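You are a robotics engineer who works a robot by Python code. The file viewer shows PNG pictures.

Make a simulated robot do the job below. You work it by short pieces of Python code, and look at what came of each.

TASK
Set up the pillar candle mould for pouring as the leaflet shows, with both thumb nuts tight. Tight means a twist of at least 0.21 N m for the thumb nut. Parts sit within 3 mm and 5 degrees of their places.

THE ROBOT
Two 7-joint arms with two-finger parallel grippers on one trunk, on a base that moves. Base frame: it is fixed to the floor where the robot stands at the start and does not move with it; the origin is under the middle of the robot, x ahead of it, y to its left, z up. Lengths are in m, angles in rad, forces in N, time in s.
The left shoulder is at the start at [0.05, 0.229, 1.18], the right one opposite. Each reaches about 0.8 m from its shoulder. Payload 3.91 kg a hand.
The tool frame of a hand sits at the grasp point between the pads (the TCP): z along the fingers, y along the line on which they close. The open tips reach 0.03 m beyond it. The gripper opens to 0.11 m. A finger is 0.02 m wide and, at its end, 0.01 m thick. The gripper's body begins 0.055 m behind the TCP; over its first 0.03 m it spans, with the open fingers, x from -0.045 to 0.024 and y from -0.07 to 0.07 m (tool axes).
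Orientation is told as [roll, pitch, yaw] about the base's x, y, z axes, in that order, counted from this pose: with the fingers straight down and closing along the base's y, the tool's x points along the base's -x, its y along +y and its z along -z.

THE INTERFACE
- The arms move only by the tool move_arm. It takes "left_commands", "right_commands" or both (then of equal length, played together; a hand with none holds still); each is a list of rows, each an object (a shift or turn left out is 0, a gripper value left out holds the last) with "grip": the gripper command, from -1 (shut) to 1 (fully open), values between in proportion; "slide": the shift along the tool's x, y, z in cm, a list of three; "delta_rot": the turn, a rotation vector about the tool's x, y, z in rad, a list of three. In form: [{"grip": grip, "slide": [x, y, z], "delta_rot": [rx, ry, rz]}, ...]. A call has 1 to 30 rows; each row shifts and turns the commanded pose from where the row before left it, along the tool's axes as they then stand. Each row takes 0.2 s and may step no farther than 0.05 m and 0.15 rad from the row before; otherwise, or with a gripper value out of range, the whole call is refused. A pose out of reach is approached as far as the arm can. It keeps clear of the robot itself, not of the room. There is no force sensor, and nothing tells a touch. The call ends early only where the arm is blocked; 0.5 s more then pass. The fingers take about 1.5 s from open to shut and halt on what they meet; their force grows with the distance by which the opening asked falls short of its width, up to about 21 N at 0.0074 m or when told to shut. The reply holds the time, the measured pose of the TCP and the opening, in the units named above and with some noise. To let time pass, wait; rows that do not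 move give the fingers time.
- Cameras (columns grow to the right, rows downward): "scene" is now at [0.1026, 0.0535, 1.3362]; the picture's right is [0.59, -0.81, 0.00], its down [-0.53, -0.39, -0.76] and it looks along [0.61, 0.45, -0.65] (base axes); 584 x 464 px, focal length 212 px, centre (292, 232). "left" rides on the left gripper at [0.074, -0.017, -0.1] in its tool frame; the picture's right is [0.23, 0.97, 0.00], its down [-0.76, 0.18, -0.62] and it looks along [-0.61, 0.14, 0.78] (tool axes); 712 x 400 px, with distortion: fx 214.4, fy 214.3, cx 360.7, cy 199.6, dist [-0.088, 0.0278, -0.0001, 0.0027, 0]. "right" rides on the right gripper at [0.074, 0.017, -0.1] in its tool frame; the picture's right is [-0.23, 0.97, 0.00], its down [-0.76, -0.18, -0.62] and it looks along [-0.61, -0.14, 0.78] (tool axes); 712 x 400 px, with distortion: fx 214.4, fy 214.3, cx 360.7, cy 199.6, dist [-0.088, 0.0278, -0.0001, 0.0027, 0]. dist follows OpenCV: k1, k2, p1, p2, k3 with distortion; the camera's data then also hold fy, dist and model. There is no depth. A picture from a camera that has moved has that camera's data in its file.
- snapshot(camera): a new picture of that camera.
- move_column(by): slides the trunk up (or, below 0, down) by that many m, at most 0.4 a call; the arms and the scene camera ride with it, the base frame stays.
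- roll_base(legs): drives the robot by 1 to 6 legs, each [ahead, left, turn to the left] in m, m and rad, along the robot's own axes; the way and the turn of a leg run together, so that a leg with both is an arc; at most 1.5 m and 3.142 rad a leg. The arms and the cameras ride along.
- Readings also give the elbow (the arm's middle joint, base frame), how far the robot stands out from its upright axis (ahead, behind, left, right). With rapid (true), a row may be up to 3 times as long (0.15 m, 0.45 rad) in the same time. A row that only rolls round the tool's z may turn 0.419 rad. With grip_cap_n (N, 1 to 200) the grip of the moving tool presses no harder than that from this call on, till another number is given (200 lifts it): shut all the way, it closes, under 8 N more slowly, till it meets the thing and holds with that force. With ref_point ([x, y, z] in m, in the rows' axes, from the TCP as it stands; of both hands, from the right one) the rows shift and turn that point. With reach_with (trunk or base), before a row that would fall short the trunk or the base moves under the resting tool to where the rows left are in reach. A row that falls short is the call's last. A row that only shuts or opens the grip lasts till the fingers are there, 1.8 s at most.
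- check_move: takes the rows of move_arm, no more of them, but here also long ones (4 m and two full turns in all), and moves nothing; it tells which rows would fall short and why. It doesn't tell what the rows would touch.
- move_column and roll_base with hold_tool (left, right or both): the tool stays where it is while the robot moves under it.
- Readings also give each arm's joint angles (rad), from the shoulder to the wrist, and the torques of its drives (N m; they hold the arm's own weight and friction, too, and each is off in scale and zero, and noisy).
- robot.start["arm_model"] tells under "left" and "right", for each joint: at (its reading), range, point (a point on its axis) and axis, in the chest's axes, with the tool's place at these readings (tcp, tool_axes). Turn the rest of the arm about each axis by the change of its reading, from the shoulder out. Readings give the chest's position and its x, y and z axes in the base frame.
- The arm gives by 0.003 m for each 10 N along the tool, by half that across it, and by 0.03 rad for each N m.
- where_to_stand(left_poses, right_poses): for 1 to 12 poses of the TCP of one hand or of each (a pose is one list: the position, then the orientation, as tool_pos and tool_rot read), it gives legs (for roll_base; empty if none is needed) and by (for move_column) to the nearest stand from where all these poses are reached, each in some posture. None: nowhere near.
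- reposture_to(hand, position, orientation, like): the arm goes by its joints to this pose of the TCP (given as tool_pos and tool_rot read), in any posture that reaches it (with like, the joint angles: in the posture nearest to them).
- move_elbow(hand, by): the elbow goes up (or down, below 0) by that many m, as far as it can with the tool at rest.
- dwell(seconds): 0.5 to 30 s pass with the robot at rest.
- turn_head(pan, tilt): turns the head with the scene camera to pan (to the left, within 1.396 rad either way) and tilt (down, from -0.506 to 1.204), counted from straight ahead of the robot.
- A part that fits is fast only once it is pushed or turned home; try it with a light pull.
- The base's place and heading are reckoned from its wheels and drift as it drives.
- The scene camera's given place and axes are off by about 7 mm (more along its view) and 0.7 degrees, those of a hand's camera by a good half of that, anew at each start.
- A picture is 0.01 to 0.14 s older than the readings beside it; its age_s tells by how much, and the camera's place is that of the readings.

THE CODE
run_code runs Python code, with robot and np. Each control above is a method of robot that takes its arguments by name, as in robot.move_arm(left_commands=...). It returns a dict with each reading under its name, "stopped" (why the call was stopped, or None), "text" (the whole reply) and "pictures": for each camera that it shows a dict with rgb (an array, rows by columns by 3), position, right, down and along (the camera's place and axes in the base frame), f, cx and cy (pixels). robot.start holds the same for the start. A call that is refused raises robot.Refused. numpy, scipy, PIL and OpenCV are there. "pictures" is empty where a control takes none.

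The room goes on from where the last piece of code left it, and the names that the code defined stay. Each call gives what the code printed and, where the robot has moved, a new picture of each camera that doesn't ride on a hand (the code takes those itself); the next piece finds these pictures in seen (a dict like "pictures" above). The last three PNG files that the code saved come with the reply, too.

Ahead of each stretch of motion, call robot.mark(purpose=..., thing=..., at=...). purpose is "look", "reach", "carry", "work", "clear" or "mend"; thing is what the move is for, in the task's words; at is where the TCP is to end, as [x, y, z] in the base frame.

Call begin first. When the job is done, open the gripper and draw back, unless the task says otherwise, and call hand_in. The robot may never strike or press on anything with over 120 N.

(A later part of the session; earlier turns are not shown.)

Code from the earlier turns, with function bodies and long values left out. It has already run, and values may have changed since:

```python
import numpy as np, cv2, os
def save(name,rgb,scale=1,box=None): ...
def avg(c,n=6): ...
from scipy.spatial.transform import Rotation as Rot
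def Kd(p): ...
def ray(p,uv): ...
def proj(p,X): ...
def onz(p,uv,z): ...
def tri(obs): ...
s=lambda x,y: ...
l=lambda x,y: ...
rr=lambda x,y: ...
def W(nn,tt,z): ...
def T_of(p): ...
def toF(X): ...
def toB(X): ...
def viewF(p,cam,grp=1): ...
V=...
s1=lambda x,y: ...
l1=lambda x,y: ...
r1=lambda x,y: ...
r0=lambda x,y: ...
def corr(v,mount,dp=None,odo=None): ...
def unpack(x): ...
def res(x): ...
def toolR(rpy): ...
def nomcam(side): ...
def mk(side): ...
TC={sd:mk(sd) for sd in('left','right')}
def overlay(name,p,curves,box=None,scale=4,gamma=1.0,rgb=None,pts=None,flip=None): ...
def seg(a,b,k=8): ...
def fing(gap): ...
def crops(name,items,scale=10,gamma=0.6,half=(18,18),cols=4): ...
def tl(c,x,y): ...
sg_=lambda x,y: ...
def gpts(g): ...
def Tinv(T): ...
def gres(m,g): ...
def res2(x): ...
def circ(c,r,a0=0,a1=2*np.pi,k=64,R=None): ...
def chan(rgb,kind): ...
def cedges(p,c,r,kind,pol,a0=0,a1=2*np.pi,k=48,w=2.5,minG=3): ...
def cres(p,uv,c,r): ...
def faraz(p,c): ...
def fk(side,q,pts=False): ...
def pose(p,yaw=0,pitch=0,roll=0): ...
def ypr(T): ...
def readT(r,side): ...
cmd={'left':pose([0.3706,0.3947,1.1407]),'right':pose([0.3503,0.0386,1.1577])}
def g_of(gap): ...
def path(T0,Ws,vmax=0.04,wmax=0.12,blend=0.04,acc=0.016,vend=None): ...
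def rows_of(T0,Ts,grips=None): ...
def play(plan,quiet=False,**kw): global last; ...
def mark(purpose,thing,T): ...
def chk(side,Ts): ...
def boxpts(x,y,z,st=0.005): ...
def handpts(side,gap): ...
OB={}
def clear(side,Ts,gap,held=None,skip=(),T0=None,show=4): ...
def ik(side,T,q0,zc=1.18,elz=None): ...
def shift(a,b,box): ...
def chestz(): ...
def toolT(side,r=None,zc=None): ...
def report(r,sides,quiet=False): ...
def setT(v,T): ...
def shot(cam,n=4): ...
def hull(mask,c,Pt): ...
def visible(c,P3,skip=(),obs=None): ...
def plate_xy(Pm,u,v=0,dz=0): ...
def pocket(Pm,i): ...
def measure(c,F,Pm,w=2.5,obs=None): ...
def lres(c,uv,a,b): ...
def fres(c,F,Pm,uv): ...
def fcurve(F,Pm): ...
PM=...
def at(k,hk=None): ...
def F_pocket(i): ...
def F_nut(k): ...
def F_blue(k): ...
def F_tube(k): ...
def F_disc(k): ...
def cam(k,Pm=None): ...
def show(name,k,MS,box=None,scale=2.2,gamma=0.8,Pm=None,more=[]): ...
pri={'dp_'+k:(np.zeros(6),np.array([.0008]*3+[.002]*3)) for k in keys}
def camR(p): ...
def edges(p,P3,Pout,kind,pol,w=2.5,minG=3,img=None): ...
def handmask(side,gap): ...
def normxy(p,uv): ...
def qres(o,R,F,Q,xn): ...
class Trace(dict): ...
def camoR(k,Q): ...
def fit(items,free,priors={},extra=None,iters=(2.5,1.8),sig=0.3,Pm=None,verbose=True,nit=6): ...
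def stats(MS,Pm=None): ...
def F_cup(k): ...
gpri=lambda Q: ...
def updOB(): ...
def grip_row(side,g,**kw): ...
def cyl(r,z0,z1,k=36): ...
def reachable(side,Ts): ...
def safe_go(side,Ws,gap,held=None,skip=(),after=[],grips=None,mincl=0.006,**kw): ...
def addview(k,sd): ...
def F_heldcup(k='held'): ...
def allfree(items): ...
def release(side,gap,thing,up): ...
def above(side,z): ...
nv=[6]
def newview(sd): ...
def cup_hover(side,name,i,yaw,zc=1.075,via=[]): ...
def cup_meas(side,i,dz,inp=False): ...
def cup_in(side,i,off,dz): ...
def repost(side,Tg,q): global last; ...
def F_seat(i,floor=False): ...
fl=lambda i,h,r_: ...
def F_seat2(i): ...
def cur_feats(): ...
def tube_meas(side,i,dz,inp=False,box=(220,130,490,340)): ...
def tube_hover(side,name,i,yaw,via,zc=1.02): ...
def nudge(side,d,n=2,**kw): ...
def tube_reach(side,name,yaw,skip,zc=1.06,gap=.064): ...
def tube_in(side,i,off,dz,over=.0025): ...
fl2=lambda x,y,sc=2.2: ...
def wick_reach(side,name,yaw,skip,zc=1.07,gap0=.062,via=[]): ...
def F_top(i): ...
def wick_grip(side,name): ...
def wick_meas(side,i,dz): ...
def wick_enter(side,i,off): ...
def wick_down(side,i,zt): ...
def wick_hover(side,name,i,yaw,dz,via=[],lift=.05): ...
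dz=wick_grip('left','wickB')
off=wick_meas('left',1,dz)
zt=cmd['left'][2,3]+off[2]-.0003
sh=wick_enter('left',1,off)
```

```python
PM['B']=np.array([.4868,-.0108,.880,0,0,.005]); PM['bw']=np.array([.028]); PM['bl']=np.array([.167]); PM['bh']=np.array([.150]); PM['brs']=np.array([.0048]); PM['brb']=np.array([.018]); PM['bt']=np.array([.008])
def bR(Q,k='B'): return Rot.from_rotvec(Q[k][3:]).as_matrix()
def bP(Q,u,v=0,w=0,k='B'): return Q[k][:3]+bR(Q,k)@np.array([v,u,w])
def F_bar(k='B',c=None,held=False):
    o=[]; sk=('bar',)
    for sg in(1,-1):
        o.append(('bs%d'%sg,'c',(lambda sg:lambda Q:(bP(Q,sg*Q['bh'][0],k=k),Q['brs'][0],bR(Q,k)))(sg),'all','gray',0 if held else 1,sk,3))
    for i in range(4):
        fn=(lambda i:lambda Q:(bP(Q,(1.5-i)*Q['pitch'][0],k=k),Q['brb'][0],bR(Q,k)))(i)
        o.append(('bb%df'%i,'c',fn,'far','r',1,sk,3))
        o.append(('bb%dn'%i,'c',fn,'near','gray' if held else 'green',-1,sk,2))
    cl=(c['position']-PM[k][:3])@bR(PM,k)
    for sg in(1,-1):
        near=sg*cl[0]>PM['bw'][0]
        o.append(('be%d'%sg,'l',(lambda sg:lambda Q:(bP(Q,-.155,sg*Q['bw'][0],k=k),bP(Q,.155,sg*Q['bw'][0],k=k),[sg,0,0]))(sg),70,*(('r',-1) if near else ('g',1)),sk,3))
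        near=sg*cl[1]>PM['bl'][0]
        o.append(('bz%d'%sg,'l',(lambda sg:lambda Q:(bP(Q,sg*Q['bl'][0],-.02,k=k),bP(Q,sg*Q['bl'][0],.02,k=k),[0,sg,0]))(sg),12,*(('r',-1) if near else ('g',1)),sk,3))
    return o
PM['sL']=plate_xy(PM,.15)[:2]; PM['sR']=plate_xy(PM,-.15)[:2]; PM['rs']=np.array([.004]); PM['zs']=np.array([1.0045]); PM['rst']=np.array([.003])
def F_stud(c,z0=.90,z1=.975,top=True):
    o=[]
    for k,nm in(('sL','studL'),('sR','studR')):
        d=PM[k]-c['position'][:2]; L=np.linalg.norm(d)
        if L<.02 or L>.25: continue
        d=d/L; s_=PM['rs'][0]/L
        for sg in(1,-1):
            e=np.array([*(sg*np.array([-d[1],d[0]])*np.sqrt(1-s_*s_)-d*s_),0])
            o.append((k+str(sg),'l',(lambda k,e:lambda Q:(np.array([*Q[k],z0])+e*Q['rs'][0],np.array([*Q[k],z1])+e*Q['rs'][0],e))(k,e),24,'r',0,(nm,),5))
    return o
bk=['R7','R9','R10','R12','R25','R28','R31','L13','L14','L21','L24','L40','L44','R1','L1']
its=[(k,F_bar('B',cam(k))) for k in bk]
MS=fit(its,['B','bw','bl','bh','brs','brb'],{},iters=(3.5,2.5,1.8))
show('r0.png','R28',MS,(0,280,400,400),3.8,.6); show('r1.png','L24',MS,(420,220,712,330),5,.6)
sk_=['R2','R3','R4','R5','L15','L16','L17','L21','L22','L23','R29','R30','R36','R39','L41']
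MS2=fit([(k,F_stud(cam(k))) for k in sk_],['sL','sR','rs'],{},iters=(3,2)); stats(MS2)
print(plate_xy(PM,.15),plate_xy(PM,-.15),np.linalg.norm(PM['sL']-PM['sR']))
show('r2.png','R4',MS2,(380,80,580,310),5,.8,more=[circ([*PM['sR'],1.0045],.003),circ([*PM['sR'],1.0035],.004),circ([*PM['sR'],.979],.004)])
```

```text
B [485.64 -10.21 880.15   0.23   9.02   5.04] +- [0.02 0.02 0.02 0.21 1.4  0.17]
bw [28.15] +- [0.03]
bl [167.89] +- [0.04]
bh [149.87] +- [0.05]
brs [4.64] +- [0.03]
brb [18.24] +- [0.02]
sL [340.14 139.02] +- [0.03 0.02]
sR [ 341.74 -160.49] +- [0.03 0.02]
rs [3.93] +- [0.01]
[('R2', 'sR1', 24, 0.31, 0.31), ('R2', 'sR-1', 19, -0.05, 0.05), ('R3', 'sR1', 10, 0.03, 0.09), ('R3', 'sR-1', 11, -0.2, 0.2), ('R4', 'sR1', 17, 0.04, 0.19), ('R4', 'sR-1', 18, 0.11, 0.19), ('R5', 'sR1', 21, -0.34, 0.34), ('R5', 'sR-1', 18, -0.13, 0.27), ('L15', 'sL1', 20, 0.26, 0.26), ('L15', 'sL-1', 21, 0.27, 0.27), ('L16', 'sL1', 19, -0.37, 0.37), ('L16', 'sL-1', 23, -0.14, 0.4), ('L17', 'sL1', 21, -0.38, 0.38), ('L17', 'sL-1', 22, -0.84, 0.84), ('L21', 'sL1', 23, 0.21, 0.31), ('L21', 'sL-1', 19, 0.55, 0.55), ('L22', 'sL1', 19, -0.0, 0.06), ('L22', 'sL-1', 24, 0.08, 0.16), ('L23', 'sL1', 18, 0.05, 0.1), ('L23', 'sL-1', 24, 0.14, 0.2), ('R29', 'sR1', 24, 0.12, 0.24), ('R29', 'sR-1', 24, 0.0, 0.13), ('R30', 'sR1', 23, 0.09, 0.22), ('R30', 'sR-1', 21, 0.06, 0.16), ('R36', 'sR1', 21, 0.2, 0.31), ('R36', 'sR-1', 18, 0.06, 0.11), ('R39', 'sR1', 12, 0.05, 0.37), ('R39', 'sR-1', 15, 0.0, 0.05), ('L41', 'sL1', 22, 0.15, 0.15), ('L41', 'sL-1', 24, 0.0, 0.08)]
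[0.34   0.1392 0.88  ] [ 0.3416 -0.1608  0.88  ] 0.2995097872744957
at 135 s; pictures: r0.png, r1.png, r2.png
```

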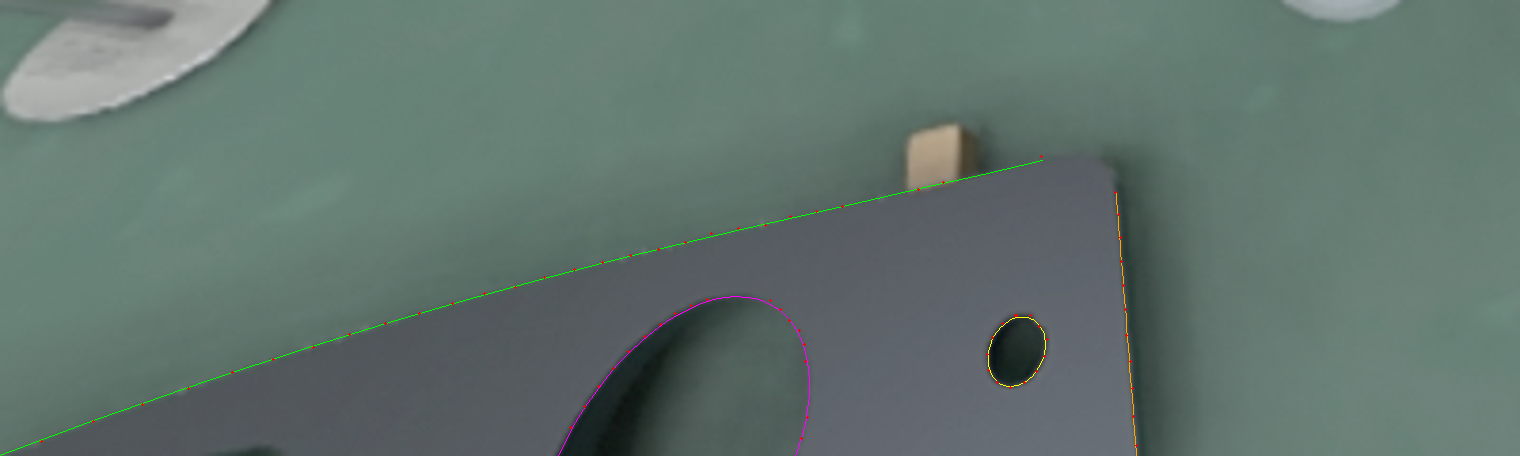

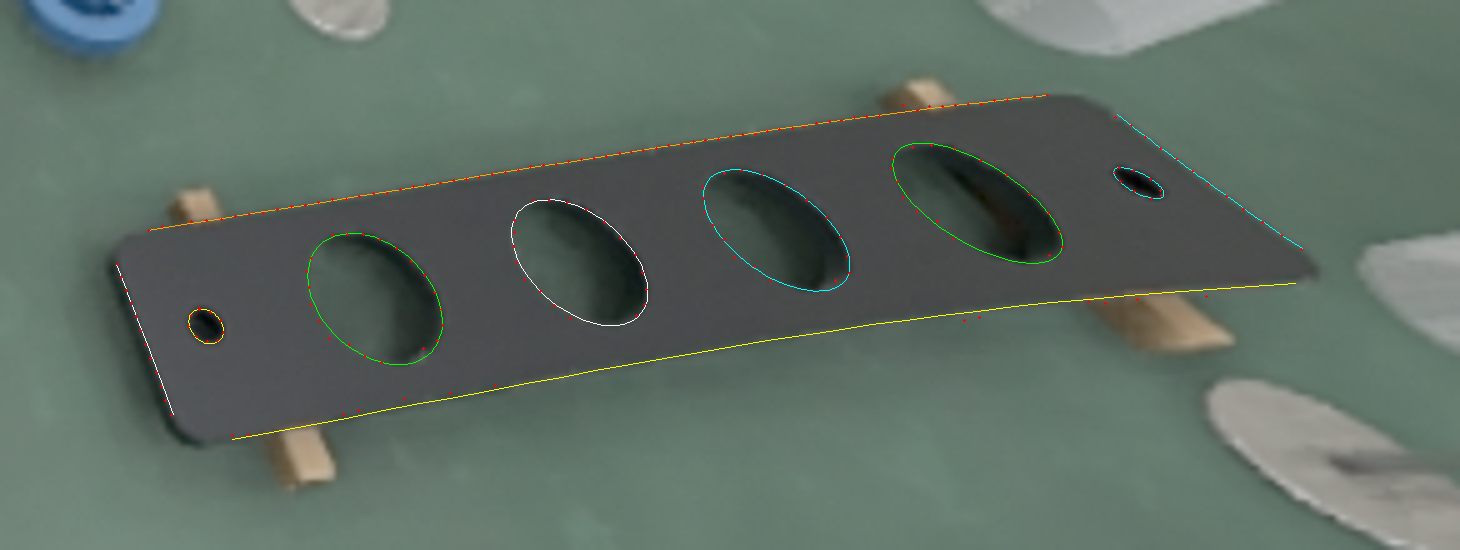

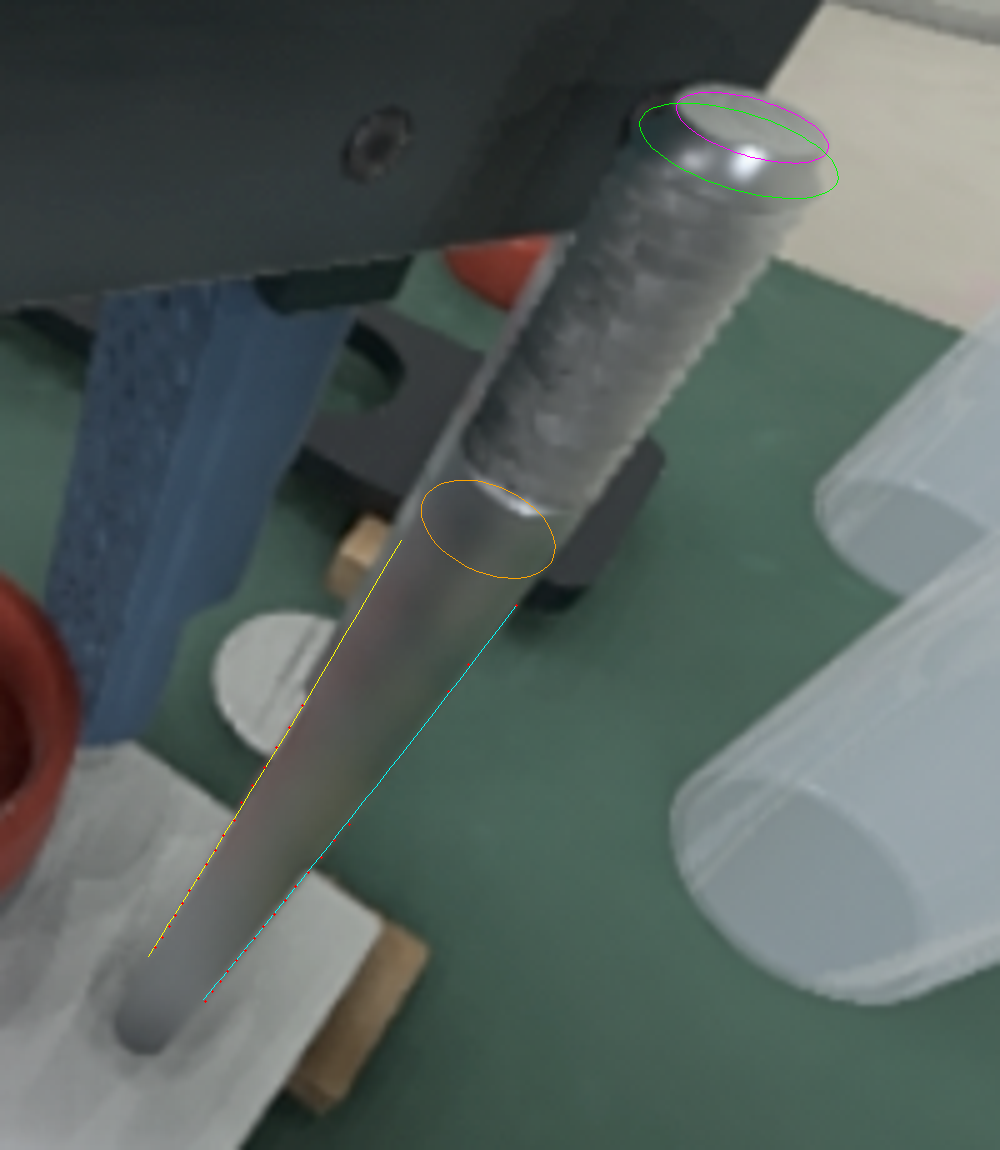

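```python
OB['w1']=(*PM['t1'],.002,.88,1.027)
release('left',.028,'wick pin',1.08)
yb=-90+np.degrees(PM['B'][5]); c=PM['B'][:2]; Tg=pose([c[0],c[1],.8965],yb)
mark('reach','top plate',Tg)
safe_go('left',[above('left',1.085),pose([c[0],c[1],1.075],-75),pose([c[0],c[1],.96],yb),Tg],.076,skip=['w1'],grips=lambda N:[None]*4+[g_of(.076)]*(N-4),blend=.04,vend=.006)
k=newview('left'); PM['B0']=PM['B'].copy()
MS=fit([(k,cur_feats())],['dp_'+k],{'dp_'+k:pri['dp_'+k]})
MS=fit([(k,F_bar('B',cam(k)))],['B'],{'B':(PM['B0'],np.array([.002,.002,.001,.003,.003,.01]))},iters=(3,2)); show('r0.png',k,MS,gamma=.6)
print(V[k]['Tfk'][:3,3]+PM['dp_'+k][:3],ypr(V[k]['Tfk']))
```

```text
clearance mm [('t0', np.float64(12.3)), ('t2', np.float64(12.3)), ('w2', np.float64(13.5)), ('w0', np.float64(13.9))]
left t 139.4 cmd [ 0.4856 -0.0102  0.8965] [  0.    0.  -89.7] | meas [-1.1 -2.1 -1.1] [ 1.  4. -1.] | fk [-0.7 -0.6 -1.2] [1. 4. 0.] zc 1.1795 
   gap 0.076 q [1.412, 0.157, -1.649, 1.319, 1.447, -1.435, -0.389] tau [13.87, -1.44, 5.46, 1.38, 0.08, 0.02, -0.12]
dp_L48 [ 0.12  0.19 -0.15 -0.49 -0.16 -1.02] +- [0.48 0.46 0.61 1.66 1.88 1.43]
B [486.23 -10.23 880.12   1.06   9.66   3.82] +- [0.06 0.09 0.14 2.12 2.8  0.92]
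[ 0.485  -0.0106  0.8952] [ -0.2319   0.0397 -89.6871]
at 139 s; pictures: scene, r0.png
```

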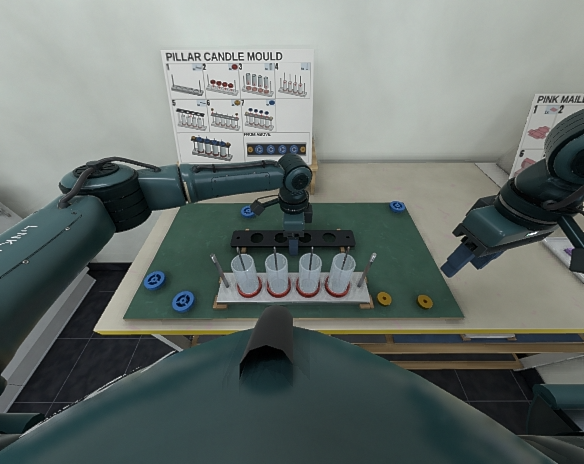

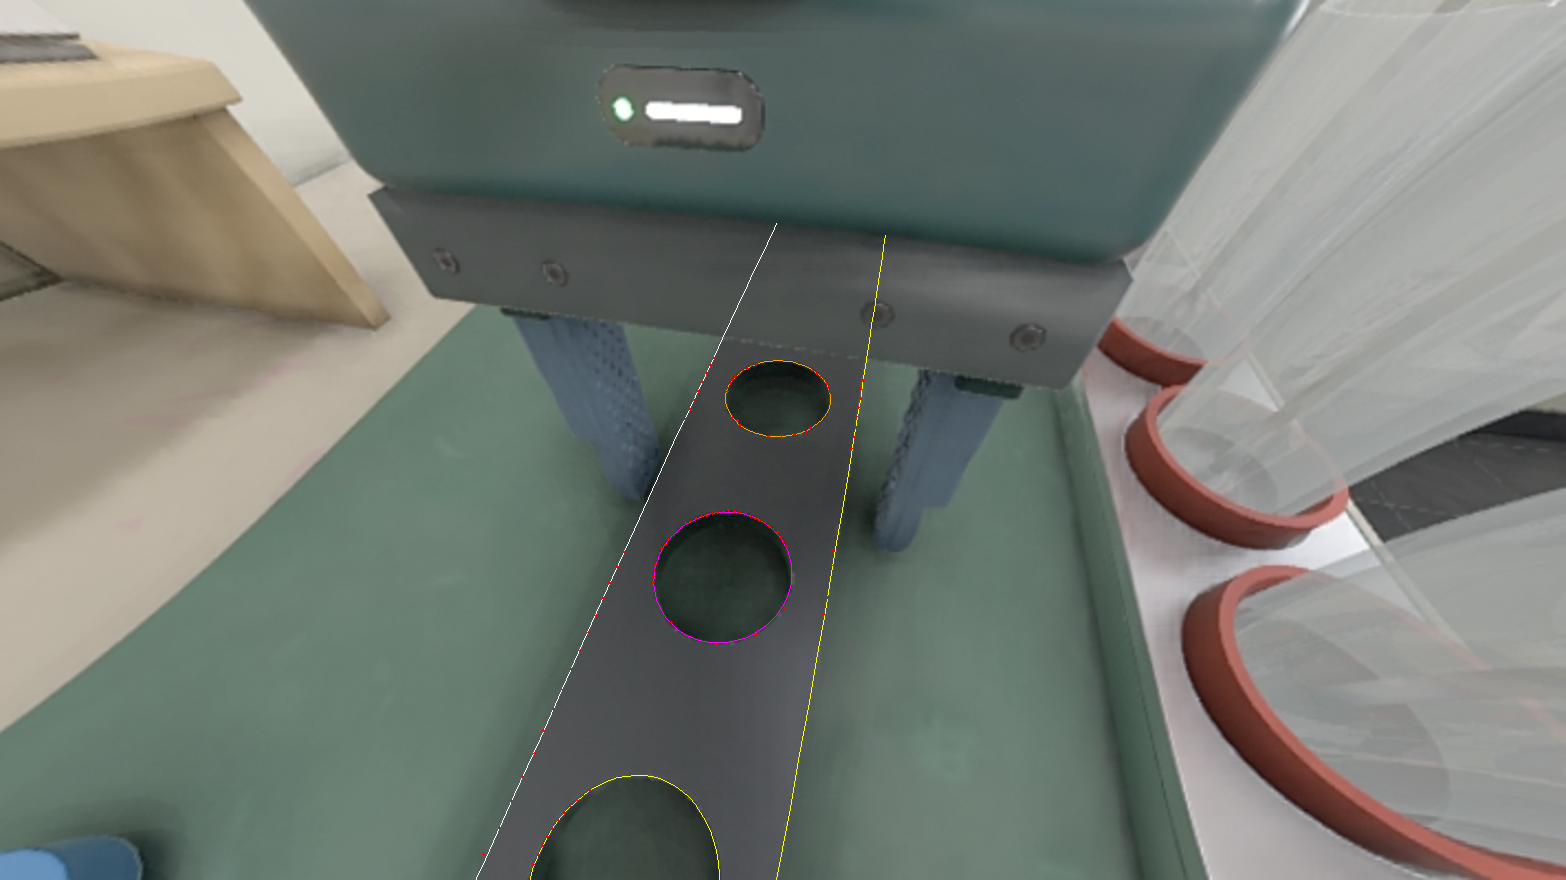

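```python
r=grip_row('left',-1); assert .05<r['left_finger_gap']<.058
kg=newview('left'); MS=fit([(kg,cur_feats())],['dp_'+kg],{'dp_'+kg:pri['dp_'+kg]},verbose=False)
PM['Bg']=PM['B'].copy(); MS=fit([(kg,F_bar('Bg',cam(kg)))],['Bg'],{'Bg':(PM['B0']*[1,1,1,0,0,1],np.array([.002,.002,.0005,.002,.002,.01]))},iters=(3,2))
def toolC(k): return T_of(cam(k))@Tinv(T_of(corr(TC[V[k]['cam']],PM['m_'+V[k]['cam']])))
def T6(b): T=np.eye(4);T[:3,:3]=Rot.from_rotvec(b[3:]).as_matrix();T[:3,3]=b[:3];return T
def v6(T): return np.r_[T[:3,3],Rot.from_matrix(T[:3,:3]).as_rotvec()]
Hb=Tinv(toolC(kg))@T6(PM['Bg']); print(Hb)
cs=(PM['sL']+PM['sR'])/2; ys=np.arctan2(-(PM['sL']-PM['sR'])[0],(PM['sL']-PM['sR'])[1]); print(cs,ys)
ybs=-90+np.degrees(ys); held=boxpts((-.168,.168),(-.028,.028),(.015,.024),.008)
mark('carry','top plate',pose([cs[0],cs[1],1.002]))
safe_go('left',[above('left',1.072),pose([cs[0],cs[1],1.072],ybs),pose([cs[0],cs[1],1.062],ybs)],.056,held,vmax=.03,acc=.01,blend=.03,vend=.006)
kl=newview('left'); kr=newview('right'); ks='S%d'%nv[0]; addview(ks,'scene')
PM['Bh']=v6(V[kl]['Tfk']@Hb); print(PM['Bh'])
overlay('l.png',cam(kl),[fcurve(F,dict(PM,B=PM['Bh'])) for F in F_bar('B',cam(kl))],None,2.2,.7)
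overlay('r.png',cam(kr),[fcurve(F,dict(PM,B=PM['Bh'])) for F in F_bar('B',cam(kr))],(0,60,330,320),4.6,.7)
```

```text
left t 140.6 cmd [ 0.4856 -0.0102  0.8965] [  0.    0.  -89.7] | meas [-0.8 -2.1 -0.6] [ 1.  2. -1.] | fk [-0.4 -0.4 -1.2] [1. 2. 0.] zc 1.1795 
   gap 0.0557 q [1.412, 0.157, -1.649, 1.319, 1.445, -1.435, -0.389] tau [14.01, -1.22, 5.39, 1.5, 0.15, -0.06, -0.07]
Bg [484.72 -10.29 879.61   0.36   0.33   2.07] +- [0.06 0.09 0.14 1.62 1.94 0.9 ]
[[-0.003   1.      0.0001  0.0006]
 [ 1.      0.003  -0.0028 -0.0001]
 [-0.0028  0.0001 -1.      0.0153]
 [ 0.      0.      0.      1.    ]]
[ 0.3409 -0.0107] 0.0053126649248944465
clearance mm [('w2', np.float64(11.1)), ('w1', np.float64(11.2)), ('w0', np.float64(11.2)), ('w3', np.float64(11.3))]
left t 143.8 cmd [ 0.3409 -0.0107  1.062 ] [  0.    0.  -89.7] | meas [ 0.6 -0.2 -0.8] [ 1.  2. -2.] | fk [-0.6 -0.4 -0.7] [-1.  2. -2.] zc 1.1784 
   gap 0.0557 q [1.681, 0.26, -1.44, 1.915, 1.728, -1.682, 0.103] tau [12.05, 0.32, 6.21, -0.24, 0.15, -0.03, -0.12]
[ 0.3401 -0.0106  1.0461 -0.0013 -0.0004 -0.    ]
at 144 s; pictures: scene, l.png, r.png
```

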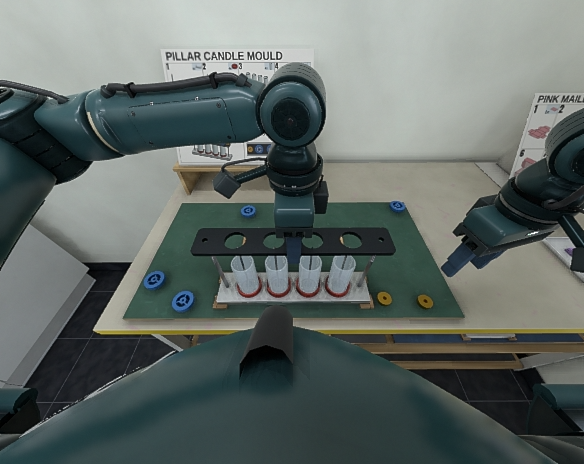

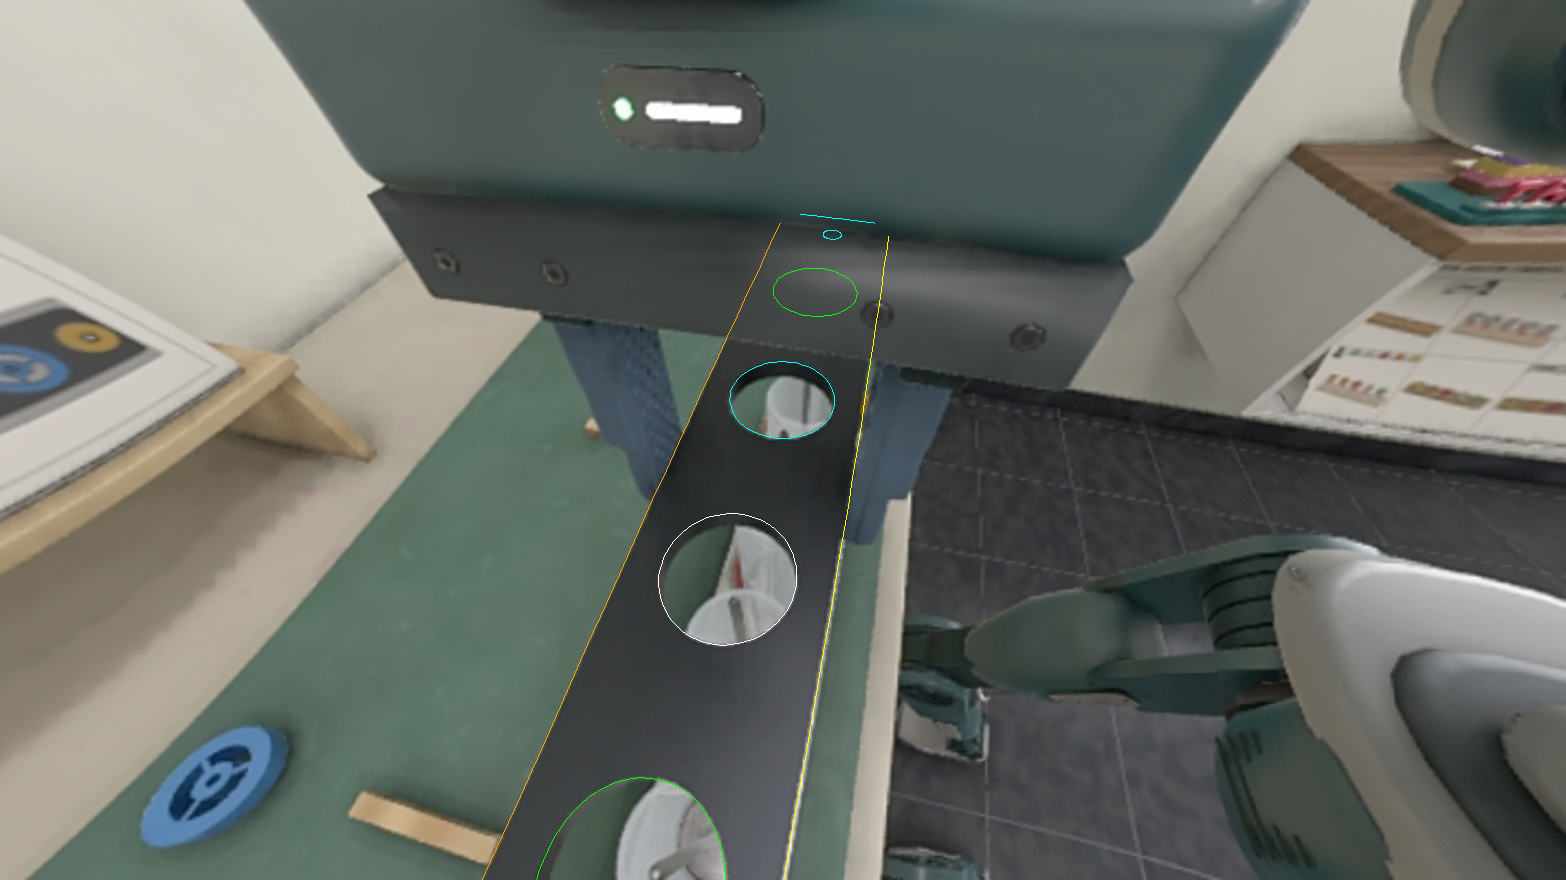

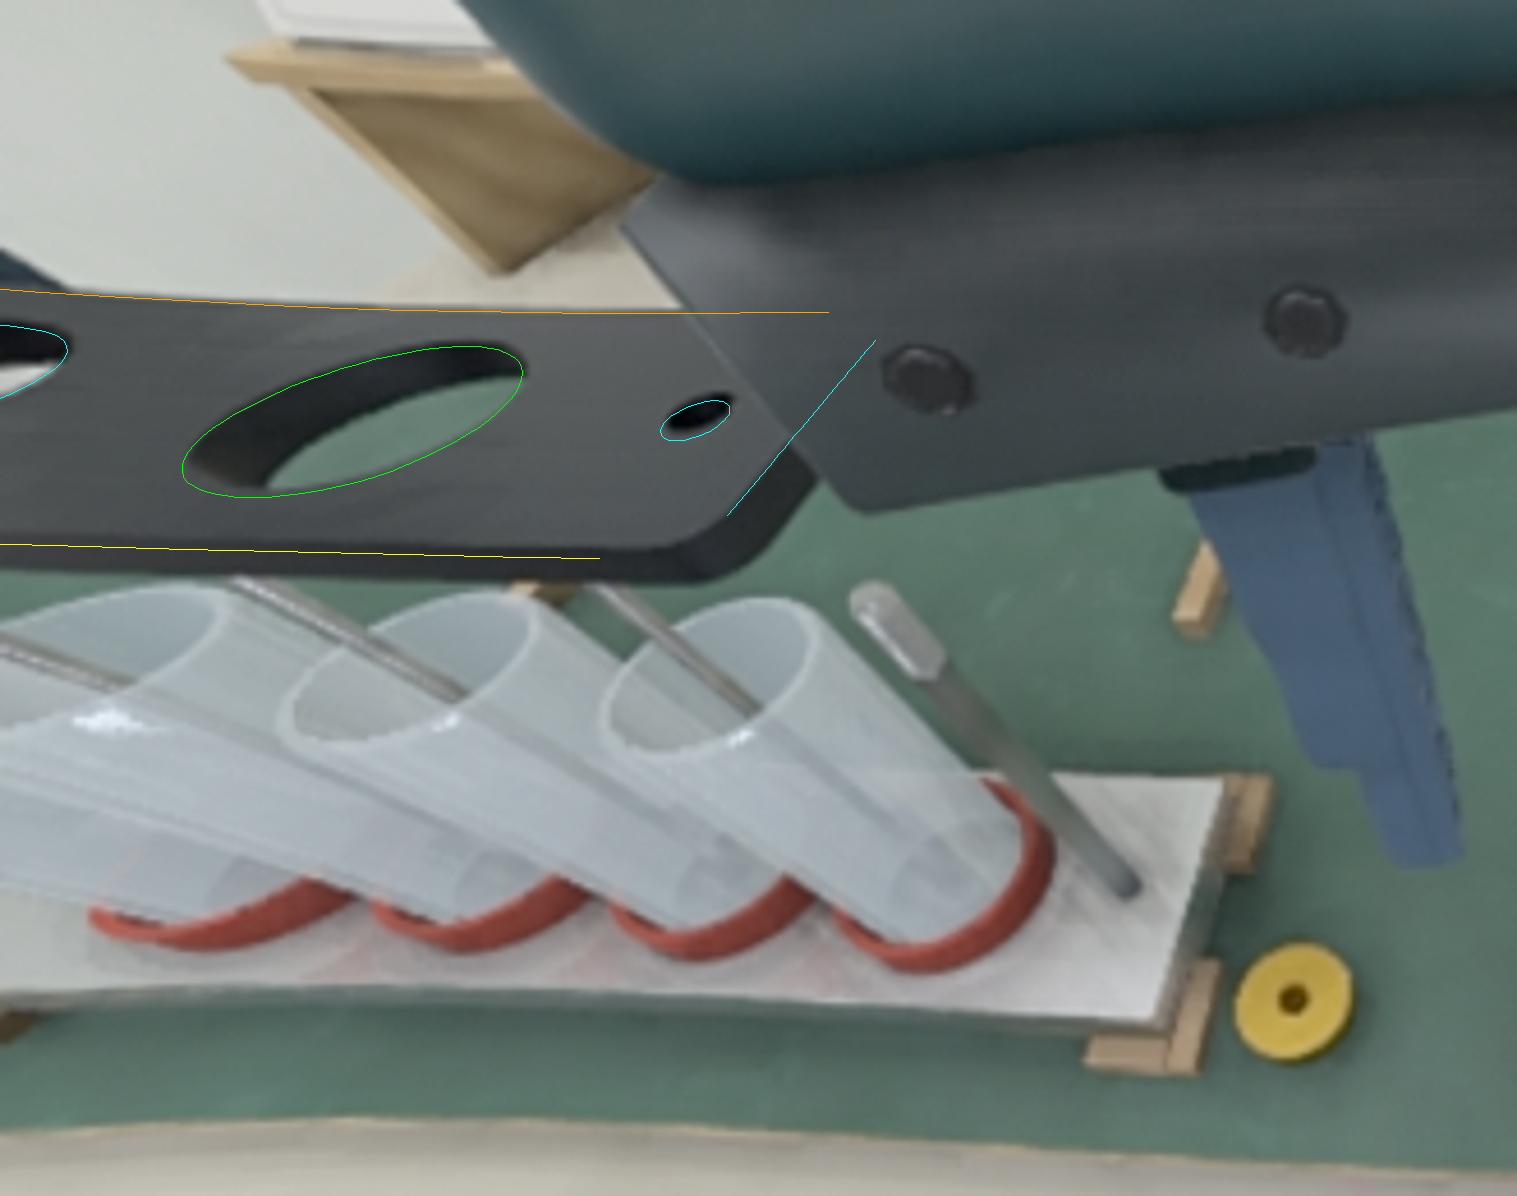

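```python
T=above('left',1.034); T[:2,3]+=[.0003,0]
play({'left':(path(cmd['left'],[T],vmax=.01,acc=.006,vend=.004),None)})
def F_bar2(c,k='Bh'):
    o=[]; sk=('bar',); cl=(c['position']-PM[k][:3])@bR(PM,k)
    for sg in(1,-1): o.append(('bs%d'%sg,'c',(lambda sg:lambda Q:(bP(Q,sg*Q['bh'][0],k=k),Q['brs'][0],bR(Q,k)))(sg),'all','gray',0,sk,3))
    for i in range(4):
        fn=(lambda i:lambda Q:(bP(Q,(1.5-i)*Q['pitch'][0],k=k),Q['brb'][0],bR(Q,k)))(i)
        o+=[('bb%df'%i,'c',fn,'far','gray',1,sk,3),('bb%dn'%i,'c',fn,'near','gray',-1,sk,6)]
    for sg in(1,-1):
        near=sg*cl[0]>PM['bw'][0]; L=lambda sg,w:(lambda Q:(bP(Q,-.155,sg*Q['bw'][0],w*Q['bt'][0],k=k),bP(Q,.155,sg*Q['bw'][0],w*Q['bt'][0],k=k),[sg,0,0]))
        o.append(('be%d'%sg,'l',L(sg,-1 if near else 0),70,'g',1,sk,6))
        if near and c['cam']=='right': o.append(('bt%d'%sg,'l',L(sg,0),70,'gray',-1,sk,3))
        near=sg*cl[1]>PM['bl'][0]; L2=lambda sg,w:(lambda Q:(bP(Q,sg*Q['bl'][0],-.02,w*Q['bt'][0],k=k),bP(Q,sg*Q['bl'][0],.02,w*Q['bt'][0],k=k),[0,sg,0]))
        o.append(('bz%d'%sg,'l',L2(sg,-1 if near else 0),12,'g',1,sk,6))
        if near and c['cam']=='right': o.append(('bzt%d'%sg,'l',L2(sg,0),12,'gray',-1,sk,3))
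    return o
def barOB(B): return {'bar%d'%j:(B[0]+sx,B[1]+u,.016,B[2]-.008,B[2]) for j,(u,sx) in enumerate([(u,sx) for u in np.linspace(-.155,.155,22) for sx in(-.014,.014)])}
def bar_meas(extra_free=[]):
    kl=newview('left'); kr=newview('right'); ks='S%d'%nv[0]; addview(ks,'scene')
    PM['Bh']=v6(V[kl]['Tfk']@Hb); bo=barOB(PM['Bh']); its=[]
    for k in(kl,kr,ks):
        Fs=cur_feats()+(F_stud(cam(k),.89,.97) if k!=kl else [])+(sum([F_top(j) for j in range(4)],[]) if k==kr else [])
        V[k]['OB'].update(bo)
        if k==ks:
            T=V[kl]['Tfk']; V[k]['OB']['hand']=(T[0,3],T[1,3],.05,T[2,3]+.04,1.3); V[k]['OB']['fing']=(T[0,3]-.033,T[1,3],.013,T[2,3]-.03,1.3); V[k]['OB']['cam']=(T[0,3]-.017,T[1,3]+.085,.025,T[2,3]+.085,1.3)
        Fb=[(*F[:6],tuple(bo)+tuple('t%d'%j for j in range(4)),F[7]) for F in F_bar2(cam(k))]
        its.append((k,Fs+Fb))
    pr={'dp_'+k:pri['dp_'+k] for k in(kl,kr,ks)}; pr['dp_'+ks]=(0,np.array([.0005]*3+[.001]*3)); pr['Bh']=(PM['Bh'].copy(),np.array([.003]*3+[.02]*3))
    MS=fit(its,list(pr)+extra_free,pr,iters=(2.5,1.8))
    for nm,sg in(('sL',1),('sR',-1)): print(nm,'stud - hole mm',(PM[nm]-bP(PM,sg*.14975,0,-.008,k='Bh')[:2])*1e3,'bottom z',bP(PM,sg*.15,0,-PM['bt'][0],k='Bh')[2])
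    show('l.png',kl,MS,(200,130,480,400),4.5,.7); show('r.png',kr,MS,(0,100,330,320),4.6,.7); show('s.png',ks,MS,(185,215,405,315),7,.7)
    return kl,kr,ks,MS
kl,kr,ks,MS=bar_meas(['bt']); stats([x for x in MS if x[1][0][0]=='b' or x[1][0][0]=='s'])
```

```text
left t 144.9 cmd [ 0.3412 -0.0107  1.034 ] [  0.    0.  -89.7] | meas [-0.2 -1.4  1.5] [ 1.  2. -2.] | fk [-0.  -0.1  0.6] [ 1.  3. -1.] zc 1.1784 
   gap 0.0557 q [1.635, 0.264, -1.482, 1.929, 1.669, -1.648, 0.105] tau [11.84, -0.07, 6.31, 0.62, 0.19, -0.06, -0.06]
dp_L52 [ 0.98  0.72  0.14 -3.31  3.16 -2.26] +- [0.22 0.24 0.23 1.1  0.76 0.68]
dp_R53 [-0.23  0.86 -0.31 -1.56 -2.72  1.65] +- [0.29 0.27 0.27 1.01 1.04 0.64]
dp_S53 [-0.43 -0.2   0.1   0.04 -0.4   0.25] +- [0.28 0.33 0.22 0.54 0.65 0.5 ]
Bh [ 341.65  -10.15 1019.22   -2.57    4.38    1.69] +- [0.15 0.15 0.18 1.1  2.43 0.85]
bt [7.43] +- [0.11]
sL stud - hole mm [-1.218  -0.5609] bottom z 1.0114070126852877
sR stud - hole mm [-0.1361 -0.5679] bottom z 1.012177155357269
[('L52', 'blue3', 30, 0.15, 0.19), ('L52', 'bb0n', 17, 0.18, 0.2), ('L52', 'bb1f', 9, -1.21, 1.39), ('L52', 'bb1n', 25, 0.25, 0.25), ('L52', 'bb2f', 19, 0.1, 0.31), ('L52', 'bb2n', 20, 0.02, 0.14), ('L52', 'be1', 25, -0.06, 0.12), ('L52', 'be-1', 15, 0.32, 0.32), ('R53', 'sR1', 21, 0.1, 0.43), ('R53', 'sR-1', 15, -0.06, 0.06), ('R53', 'bs-1', 3, -0.09, 0.12), ('R53', 'bb2f', 6, 0.08, 0.11), ('R53', 'bb2n', 8, -0.01, 0.14), ('R53', 'bb3f', 14, 0.22, 0.28), ('R53', 'bb3n', 7, 0.28, 0.34), ('R53', 'be1', 20, -0.13, 0.16), ('R53', 'be-1', 27, 0.03, 0.14), ('R53', 'bt-1', 19, 0.06, 0.11), ('R53', 'bz-1', 8, 0.07, 0.11), ('R53', 'bzt-1', 5, 0.0, 0.05), ('S53', 'blue1', 22, 0.01, 0.1), ('S53', 'blue2', 19, 0.06, 0.14), ('S53', 'blue4', 12, 0.42, 0.42), ('S53', 'bs1', 10, -0.19, 0.19), ('S53',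 'bs-1', 9, -0.26, 0.26), ('S53', 'bb0f', 11, 0.16, 0.17), ('S53', 'bb0n', 8, 0.15, 0.16), ('S53', 'bb1n', 8, 0.12, 0.12), ('S53', 'bb2n', 8, 0.02, 0.05), ('S53', 'bb3f', 10, 0.05, 0.1), ('S53', 'bb3n', 9, -0.07, 0.18), ('S53', 'be1', 42, -0.03, 0.08), ('S53', 'bz1', 12, 0.03, 0.08), ('S53', 'be-1', 62, 0.2, 0.23), ('S53', 'bz-1', 12, -0.27, 0.27)]
at 145 s; pictures: scene, l.png, r.png, s.png
```

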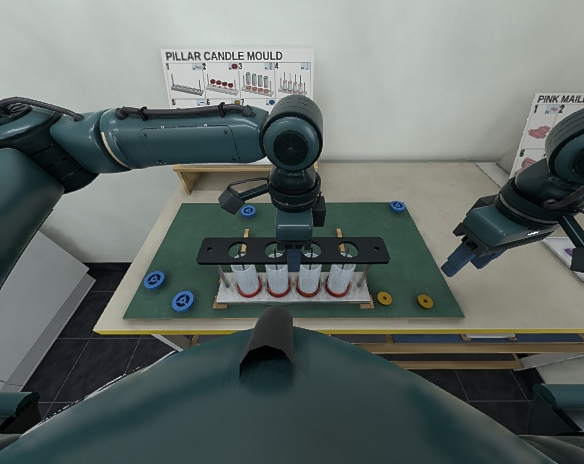

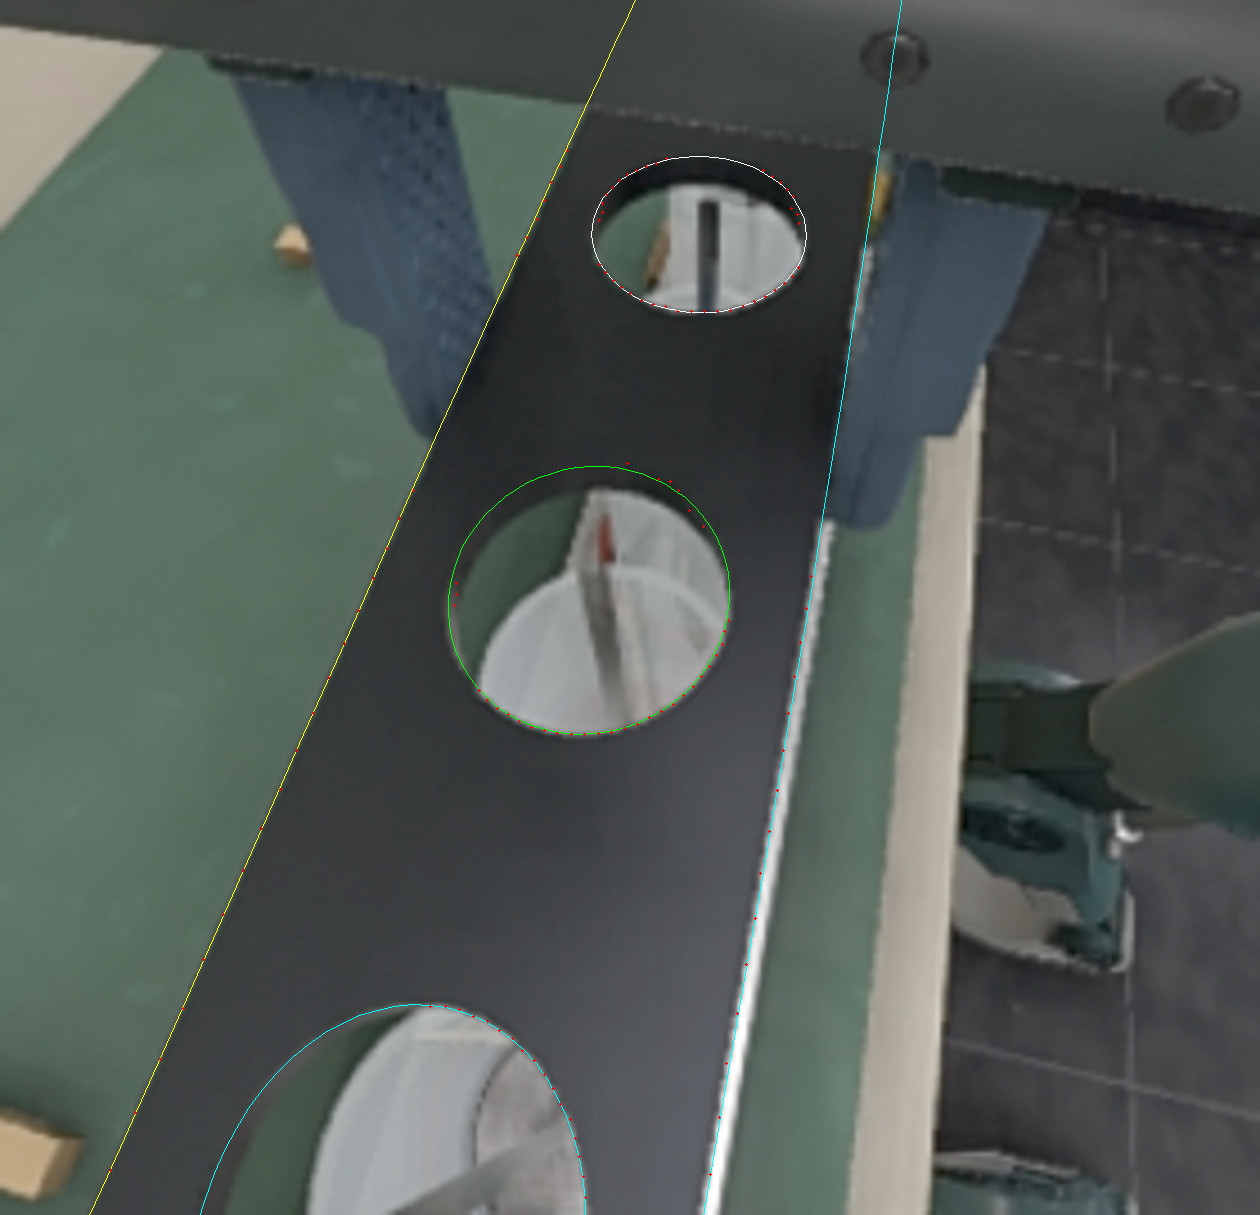

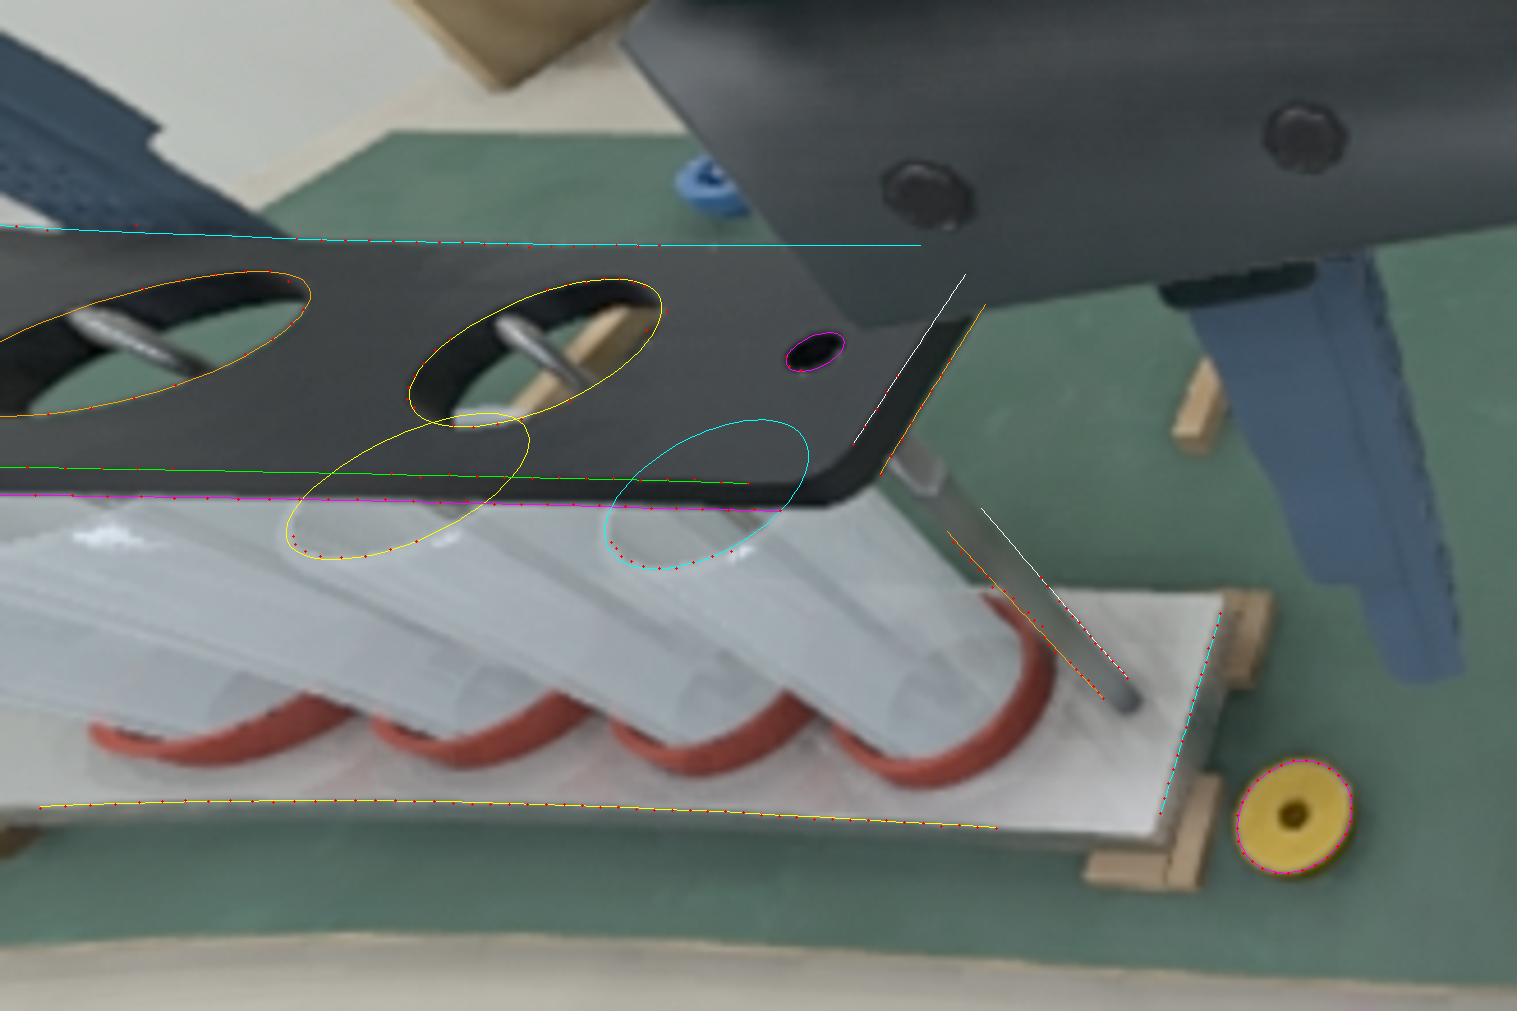

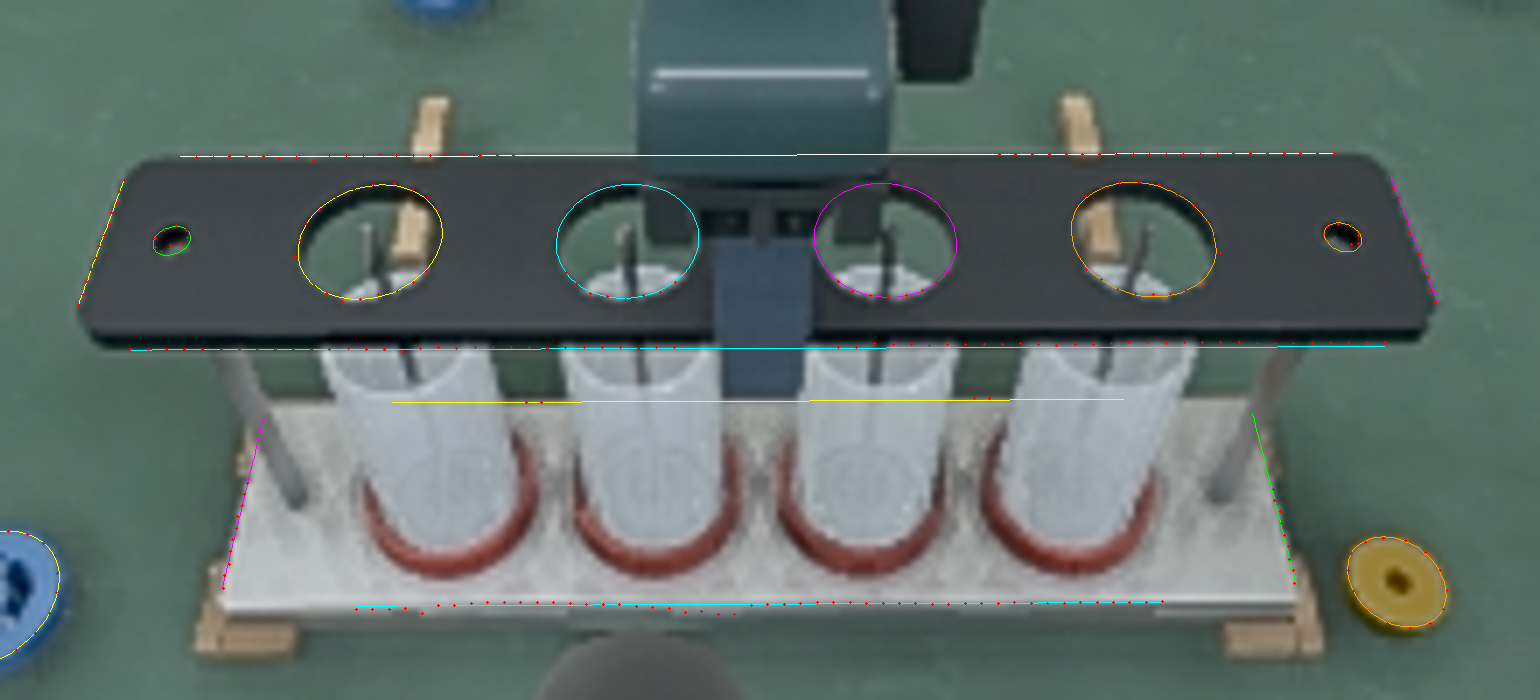

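```python
T1=cmd['left'].copy(); T1[:3,:3]=Rot.from_euler('z',.0036).as_matrix()@T1[:3,:3]; T1[:3,3]+=[-.0007,-.0005,-.003]
T2=T1.copy(); T2[2,3]-=.011
play({'left':([T1]+path(T1,[T2],vmax=.003,acc=.003,vend=.003),None)})
kl,kr,ks,MS=bar_meas()
```

```text
left t 146.2 cmd [ 0.3405 -0.0112  1.02  ] [  0.    0.  -89.5] | meas [-0.1 -1.7  0.6] [ 1.  2. -5.] | fk [ 0.2 -0.4  0.7] [-1.  0. -4.] zc 1.1784 
   gap 0.0557 q [1.611, 0.264, -1.504, 1.937, 1.635, -1.628, 0.11] tau [11.97, 0.0, 6.42, 0.54, 0.16, -0.02, -0.12]
dp_L54 [ 0.74  0.63 -0.7  -2.26  4.98 -2.31] +- [0.22 0.24 0.28 1.18 0.83 0.68]
dp_R55 [ 0.43  0.87 -0.72 -1.11 -0.7   1.33] +- [0.32 0.27 0.35 1.06 1.21 0.64]
dp_S55 [-0.16 -0.17 -0.01  0.04 -0.27  0.03] +- [0.29 0.33 0.25 0.55 0.66 0.5 ]
Bh [ 340.87  -10.86 1004.18   -2.07    5.07    3.19] +- [0.16 0.15 0.23 1.16 2.5  0.87]
sL stud - hole mm [-0.2039  0.1446] bottom z 0.9964456948462215
sR stud - hole mm [0.4289 0.1368] bottom z 0.9970648494309308
at 146 s; pictures: scene, l.png, r.png, s.png
```

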